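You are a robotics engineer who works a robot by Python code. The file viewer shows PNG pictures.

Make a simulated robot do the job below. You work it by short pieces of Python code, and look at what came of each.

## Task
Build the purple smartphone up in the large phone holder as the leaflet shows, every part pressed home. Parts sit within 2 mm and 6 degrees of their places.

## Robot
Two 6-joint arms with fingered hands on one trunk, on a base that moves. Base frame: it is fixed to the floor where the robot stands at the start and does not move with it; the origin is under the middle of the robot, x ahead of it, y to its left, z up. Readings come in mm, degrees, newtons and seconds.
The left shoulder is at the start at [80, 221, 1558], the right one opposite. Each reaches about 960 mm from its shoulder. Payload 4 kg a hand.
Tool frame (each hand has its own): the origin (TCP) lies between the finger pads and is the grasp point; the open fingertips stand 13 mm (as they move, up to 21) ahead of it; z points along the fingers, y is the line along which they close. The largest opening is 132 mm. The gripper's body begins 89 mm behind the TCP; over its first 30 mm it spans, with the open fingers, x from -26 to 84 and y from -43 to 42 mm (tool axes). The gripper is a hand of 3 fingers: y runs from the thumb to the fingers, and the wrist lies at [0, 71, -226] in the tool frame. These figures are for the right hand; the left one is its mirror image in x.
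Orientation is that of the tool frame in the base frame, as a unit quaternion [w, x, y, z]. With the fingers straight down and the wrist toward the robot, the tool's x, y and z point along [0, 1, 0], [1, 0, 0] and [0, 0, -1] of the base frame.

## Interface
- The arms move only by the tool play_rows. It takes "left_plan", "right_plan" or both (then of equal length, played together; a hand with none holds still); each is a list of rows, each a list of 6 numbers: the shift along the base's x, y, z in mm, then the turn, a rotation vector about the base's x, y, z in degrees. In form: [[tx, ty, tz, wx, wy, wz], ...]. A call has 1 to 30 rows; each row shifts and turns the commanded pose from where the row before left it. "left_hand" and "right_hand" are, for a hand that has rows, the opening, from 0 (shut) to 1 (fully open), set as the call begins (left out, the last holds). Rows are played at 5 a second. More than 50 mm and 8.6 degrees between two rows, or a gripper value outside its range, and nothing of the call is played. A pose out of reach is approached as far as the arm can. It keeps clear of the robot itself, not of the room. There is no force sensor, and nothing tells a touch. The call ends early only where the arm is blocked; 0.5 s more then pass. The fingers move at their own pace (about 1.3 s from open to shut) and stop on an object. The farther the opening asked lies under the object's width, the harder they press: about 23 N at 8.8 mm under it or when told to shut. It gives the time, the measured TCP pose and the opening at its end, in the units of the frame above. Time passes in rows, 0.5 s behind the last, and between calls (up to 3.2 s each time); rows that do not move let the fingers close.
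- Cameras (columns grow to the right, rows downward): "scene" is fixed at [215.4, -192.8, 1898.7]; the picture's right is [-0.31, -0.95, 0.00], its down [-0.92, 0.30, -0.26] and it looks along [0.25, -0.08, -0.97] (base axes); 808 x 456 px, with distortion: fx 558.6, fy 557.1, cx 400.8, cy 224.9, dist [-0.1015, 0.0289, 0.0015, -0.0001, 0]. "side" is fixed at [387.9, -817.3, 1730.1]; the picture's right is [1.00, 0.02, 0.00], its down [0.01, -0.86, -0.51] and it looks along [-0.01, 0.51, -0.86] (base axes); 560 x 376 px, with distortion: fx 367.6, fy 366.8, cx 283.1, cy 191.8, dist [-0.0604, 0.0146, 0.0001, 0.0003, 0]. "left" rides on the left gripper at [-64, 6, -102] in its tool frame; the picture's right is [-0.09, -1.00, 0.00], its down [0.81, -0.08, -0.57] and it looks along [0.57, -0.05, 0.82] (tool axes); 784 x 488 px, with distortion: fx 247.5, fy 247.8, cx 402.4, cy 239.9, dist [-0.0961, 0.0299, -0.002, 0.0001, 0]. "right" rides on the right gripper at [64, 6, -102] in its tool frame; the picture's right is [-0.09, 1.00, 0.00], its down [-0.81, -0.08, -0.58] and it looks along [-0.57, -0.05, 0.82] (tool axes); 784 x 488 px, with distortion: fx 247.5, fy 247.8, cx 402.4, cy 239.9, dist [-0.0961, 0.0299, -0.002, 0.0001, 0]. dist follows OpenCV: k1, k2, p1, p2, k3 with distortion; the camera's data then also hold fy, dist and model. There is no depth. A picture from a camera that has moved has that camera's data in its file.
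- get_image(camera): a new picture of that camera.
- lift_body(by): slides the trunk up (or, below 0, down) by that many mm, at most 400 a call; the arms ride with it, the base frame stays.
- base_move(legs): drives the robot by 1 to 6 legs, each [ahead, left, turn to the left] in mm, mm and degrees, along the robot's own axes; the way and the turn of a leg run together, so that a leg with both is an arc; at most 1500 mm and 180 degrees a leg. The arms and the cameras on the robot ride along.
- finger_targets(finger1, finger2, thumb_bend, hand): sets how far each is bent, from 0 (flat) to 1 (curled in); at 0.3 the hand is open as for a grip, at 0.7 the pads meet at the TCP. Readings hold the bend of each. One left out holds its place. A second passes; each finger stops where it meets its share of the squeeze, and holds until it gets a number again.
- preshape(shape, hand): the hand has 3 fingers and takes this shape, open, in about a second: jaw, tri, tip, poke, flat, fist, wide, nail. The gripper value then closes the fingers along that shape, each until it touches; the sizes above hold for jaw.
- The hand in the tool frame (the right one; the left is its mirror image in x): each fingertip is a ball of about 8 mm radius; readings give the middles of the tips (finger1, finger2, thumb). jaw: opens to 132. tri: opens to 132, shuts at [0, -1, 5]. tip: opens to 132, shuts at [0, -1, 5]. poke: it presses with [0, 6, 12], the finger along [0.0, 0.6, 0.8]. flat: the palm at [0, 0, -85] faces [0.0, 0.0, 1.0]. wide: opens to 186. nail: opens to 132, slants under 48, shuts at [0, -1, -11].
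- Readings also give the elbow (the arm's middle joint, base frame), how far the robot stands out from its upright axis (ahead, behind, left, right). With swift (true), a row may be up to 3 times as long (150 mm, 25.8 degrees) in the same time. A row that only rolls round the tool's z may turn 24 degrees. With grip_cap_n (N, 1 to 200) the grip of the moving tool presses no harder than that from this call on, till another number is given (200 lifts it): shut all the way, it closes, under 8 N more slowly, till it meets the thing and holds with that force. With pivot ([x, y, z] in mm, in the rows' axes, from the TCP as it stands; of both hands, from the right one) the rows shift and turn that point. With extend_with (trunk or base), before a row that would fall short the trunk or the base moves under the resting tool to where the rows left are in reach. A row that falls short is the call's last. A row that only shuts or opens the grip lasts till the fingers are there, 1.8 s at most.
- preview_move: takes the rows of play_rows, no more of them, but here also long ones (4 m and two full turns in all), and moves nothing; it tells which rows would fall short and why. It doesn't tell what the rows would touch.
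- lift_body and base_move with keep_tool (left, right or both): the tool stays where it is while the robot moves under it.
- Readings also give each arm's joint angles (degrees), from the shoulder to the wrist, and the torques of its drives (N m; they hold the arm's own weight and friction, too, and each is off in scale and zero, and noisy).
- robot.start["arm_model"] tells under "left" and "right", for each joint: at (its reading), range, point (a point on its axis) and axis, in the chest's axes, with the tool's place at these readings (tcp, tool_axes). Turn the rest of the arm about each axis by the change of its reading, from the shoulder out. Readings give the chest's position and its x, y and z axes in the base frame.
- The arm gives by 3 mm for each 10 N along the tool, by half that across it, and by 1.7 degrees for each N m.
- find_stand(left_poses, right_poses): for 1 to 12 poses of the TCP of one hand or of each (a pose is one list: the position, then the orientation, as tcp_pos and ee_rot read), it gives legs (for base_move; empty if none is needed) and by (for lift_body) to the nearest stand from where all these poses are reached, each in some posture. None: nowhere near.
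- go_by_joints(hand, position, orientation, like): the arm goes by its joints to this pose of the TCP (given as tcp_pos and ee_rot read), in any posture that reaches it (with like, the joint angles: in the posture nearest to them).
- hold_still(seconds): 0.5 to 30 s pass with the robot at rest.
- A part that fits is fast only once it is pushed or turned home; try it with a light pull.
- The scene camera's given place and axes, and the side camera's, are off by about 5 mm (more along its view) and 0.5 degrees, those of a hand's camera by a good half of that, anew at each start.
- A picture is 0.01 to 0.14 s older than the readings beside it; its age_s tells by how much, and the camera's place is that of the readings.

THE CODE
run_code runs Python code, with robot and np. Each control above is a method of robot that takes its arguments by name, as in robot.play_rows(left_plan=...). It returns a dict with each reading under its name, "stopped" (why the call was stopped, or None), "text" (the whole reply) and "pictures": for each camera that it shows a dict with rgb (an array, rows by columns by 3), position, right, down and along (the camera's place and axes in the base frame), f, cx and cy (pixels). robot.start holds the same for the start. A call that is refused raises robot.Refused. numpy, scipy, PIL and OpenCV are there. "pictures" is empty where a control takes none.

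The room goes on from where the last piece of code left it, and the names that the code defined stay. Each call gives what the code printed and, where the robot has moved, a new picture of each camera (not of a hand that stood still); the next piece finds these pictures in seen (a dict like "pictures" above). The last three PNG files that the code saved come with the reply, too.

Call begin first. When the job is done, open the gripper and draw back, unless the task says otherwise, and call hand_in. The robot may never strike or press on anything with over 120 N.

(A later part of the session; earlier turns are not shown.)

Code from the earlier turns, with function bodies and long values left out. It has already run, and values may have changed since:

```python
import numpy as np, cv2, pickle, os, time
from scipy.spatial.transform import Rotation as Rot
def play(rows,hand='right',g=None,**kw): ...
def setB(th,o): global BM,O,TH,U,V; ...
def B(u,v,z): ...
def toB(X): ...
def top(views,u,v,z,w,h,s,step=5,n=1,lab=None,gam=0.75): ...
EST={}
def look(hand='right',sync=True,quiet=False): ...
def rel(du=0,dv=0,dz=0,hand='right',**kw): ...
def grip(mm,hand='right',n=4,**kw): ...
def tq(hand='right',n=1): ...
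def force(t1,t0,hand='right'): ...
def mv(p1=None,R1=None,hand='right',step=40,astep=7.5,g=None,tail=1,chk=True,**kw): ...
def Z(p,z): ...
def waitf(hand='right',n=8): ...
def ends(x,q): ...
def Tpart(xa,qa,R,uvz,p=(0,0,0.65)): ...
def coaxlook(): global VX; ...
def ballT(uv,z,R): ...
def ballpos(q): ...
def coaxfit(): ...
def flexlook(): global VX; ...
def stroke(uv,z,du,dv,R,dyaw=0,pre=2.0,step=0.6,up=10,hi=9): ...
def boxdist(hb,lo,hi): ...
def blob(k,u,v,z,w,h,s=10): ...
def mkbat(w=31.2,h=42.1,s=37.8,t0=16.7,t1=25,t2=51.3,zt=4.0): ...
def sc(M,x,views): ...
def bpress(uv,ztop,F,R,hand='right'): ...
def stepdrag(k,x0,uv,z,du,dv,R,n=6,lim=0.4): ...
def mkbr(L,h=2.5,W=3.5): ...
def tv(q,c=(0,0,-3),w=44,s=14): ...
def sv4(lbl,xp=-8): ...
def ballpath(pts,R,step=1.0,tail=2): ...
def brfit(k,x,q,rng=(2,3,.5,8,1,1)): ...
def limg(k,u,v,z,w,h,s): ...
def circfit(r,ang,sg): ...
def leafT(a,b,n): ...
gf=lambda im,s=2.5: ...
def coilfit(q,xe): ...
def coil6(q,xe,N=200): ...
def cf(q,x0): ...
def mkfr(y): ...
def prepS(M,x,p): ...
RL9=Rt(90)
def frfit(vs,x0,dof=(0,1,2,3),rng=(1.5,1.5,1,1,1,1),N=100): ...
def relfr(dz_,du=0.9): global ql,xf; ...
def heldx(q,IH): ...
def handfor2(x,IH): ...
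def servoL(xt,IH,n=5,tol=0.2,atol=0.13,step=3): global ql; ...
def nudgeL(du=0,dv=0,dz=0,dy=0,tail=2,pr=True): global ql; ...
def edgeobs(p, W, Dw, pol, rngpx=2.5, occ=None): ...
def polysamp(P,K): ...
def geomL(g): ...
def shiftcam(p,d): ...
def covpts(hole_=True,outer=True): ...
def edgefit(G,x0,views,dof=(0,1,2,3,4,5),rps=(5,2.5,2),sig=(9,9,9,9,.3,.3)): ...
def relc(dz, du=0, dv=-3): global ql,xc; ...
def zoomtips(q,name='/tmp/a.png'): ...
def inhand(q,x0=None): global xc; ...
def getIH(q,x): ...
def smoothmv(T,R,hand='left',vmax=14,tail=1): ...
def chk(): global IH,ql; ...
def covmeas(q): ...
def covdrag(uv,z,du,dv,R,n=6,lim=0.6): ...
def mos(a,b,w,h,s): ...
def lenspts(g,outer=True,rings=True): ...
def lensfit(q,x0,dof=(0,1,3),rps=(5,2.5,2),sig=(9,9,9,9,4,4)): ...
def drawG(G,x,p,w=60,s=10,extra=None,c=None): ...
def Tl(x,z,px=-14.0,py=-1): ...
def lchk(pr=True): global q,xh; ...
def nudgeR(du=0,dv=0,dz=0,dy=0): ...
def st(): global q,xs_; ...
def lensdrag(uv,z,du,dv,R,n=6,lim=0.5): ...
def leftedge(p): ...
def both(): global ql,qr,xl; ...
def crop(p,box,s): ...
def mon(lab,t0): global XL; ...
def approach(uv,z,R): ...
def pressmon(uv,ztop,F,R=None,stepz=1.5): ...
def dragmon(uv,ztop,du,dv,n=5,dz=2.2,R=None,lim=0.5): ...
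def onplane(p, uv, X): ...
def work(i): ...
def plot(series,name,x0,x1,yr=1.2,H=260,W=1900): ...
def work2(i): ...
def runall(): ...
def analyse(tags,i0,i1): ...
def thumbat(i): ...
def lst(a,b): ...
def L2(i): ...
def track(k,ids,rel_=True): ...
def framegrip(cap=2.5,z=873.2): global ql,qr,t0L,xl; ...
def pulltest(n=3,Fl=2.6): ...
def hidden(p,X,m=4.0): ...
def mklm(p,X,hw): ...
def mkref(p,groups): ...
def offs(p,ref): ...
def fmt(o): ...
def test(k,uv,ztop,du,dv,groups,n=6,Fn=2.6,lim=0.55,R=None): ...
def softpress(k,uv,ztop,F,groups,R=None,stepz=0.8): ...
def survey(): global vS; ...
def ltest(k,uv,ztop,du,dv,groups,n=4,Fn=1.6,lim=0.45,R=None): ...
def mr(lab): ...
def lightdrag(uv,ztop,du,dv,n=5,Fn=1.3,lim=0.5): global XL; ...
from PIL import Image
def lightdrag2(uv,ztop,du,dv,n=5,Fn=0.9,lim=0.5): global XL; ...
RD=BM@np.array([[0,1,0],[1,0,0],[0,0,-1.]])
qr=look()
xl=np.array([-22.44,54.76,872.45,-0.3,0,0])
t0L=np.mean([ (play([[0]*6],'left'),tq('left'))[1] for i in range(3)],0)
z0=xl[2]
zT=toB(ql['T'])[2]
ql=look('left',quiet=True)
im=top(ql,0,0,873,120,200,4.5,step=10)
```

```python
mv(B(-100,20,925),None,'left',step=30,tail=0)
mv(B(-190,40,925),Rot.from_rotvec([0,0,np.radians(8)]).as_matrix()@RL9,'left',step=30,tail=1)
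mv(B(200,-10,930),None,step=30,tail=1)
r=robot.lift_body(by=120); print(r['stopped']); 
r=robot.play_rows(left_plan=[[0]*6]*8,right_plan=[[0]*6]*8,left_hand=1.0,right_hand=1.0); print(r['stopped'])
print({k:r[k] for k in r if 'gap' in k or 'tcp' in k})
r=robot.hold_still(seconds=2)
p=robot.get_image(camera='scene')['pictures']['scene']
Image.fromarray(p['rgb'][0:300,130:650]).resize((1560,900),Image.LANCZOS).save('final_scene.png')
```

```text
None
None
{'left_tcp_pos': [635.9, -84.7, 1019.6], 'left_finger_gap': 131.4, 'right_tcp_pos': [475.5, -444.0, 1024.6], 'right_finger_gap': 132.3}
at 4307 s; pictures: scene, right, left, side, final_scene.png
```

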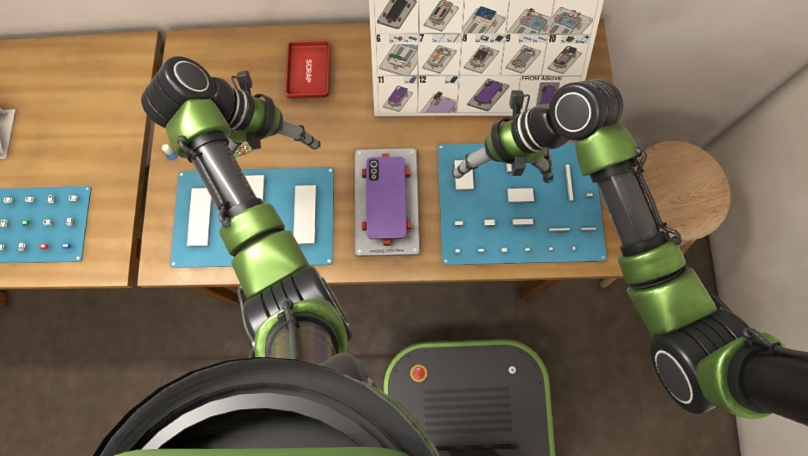

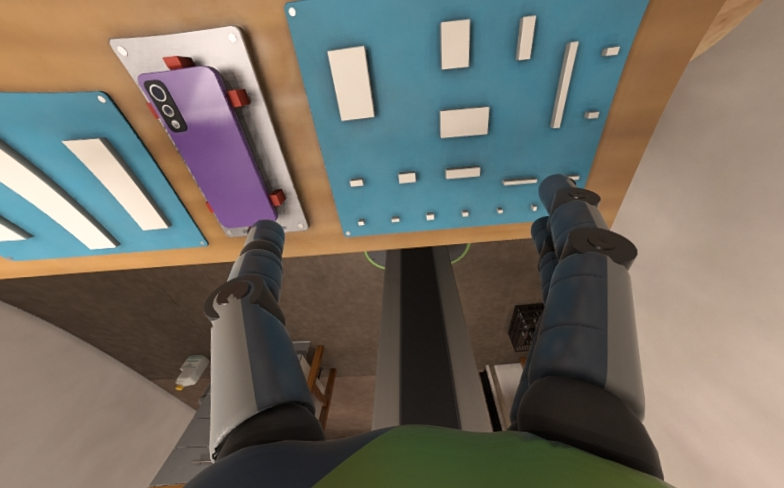

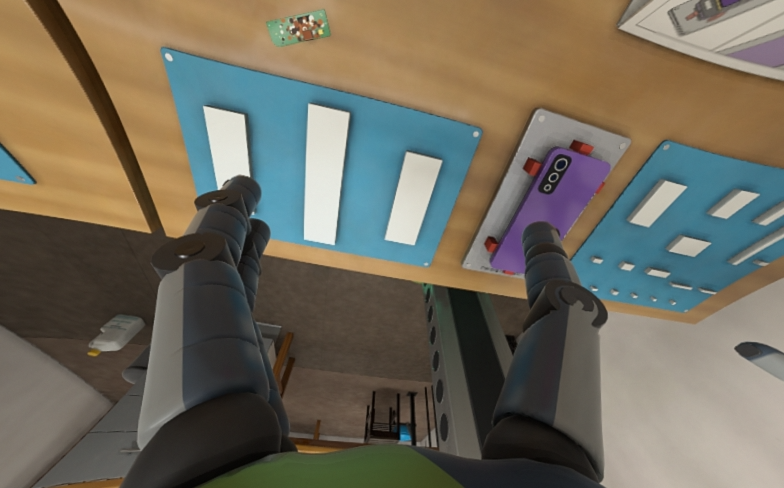

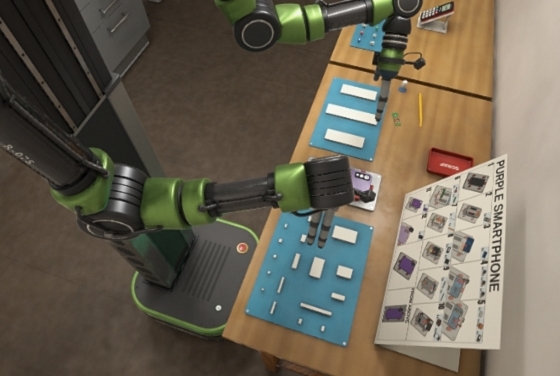

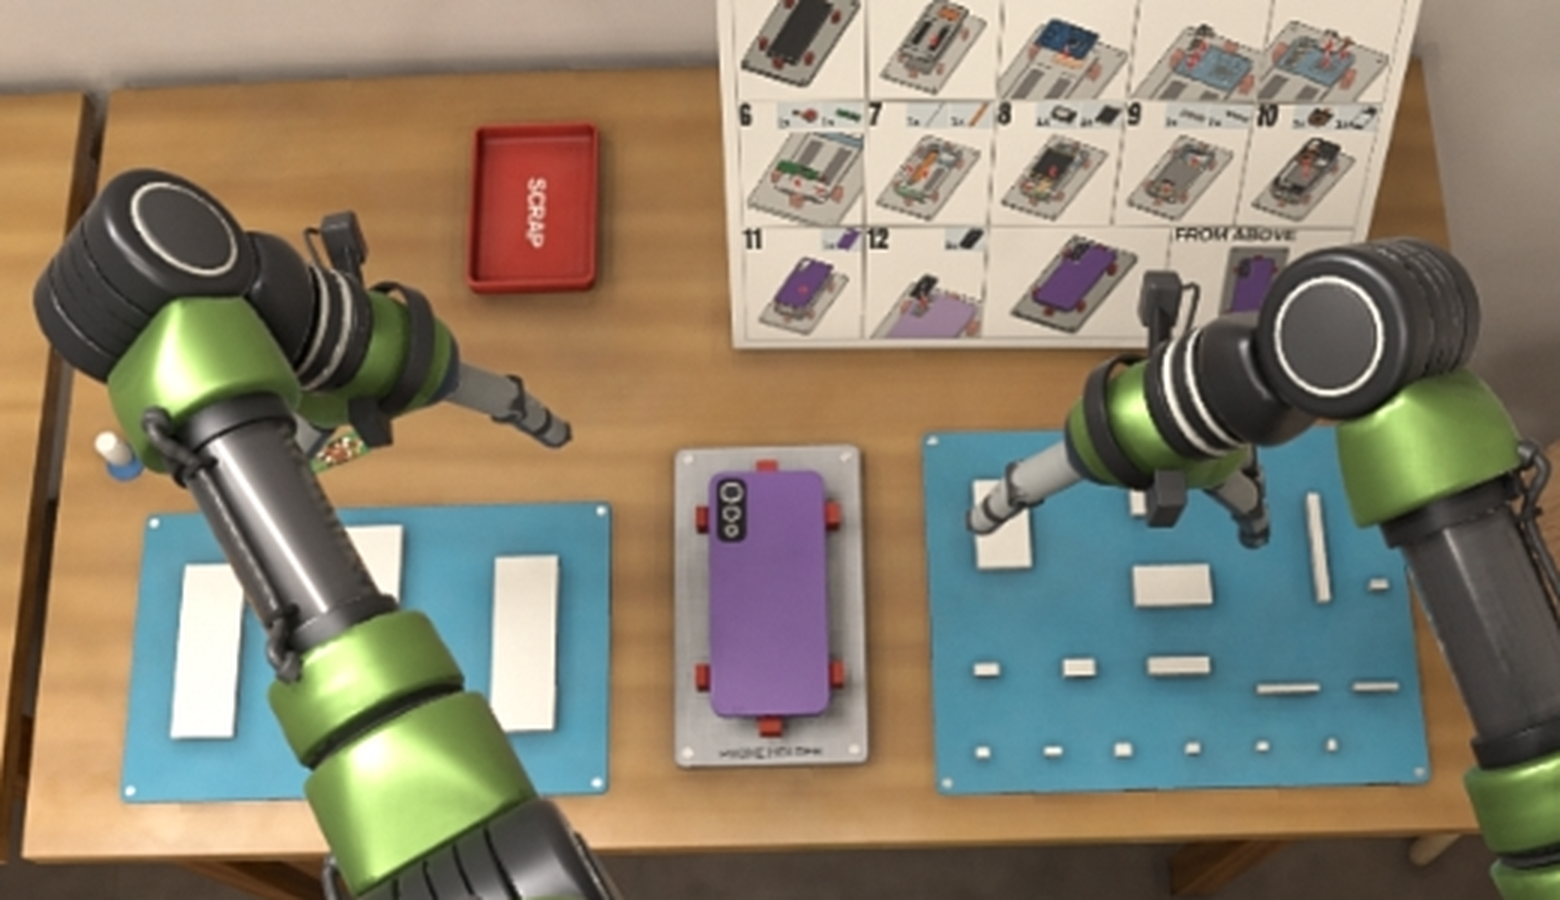

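Request:
hand_in()

```text
Handed in.
```

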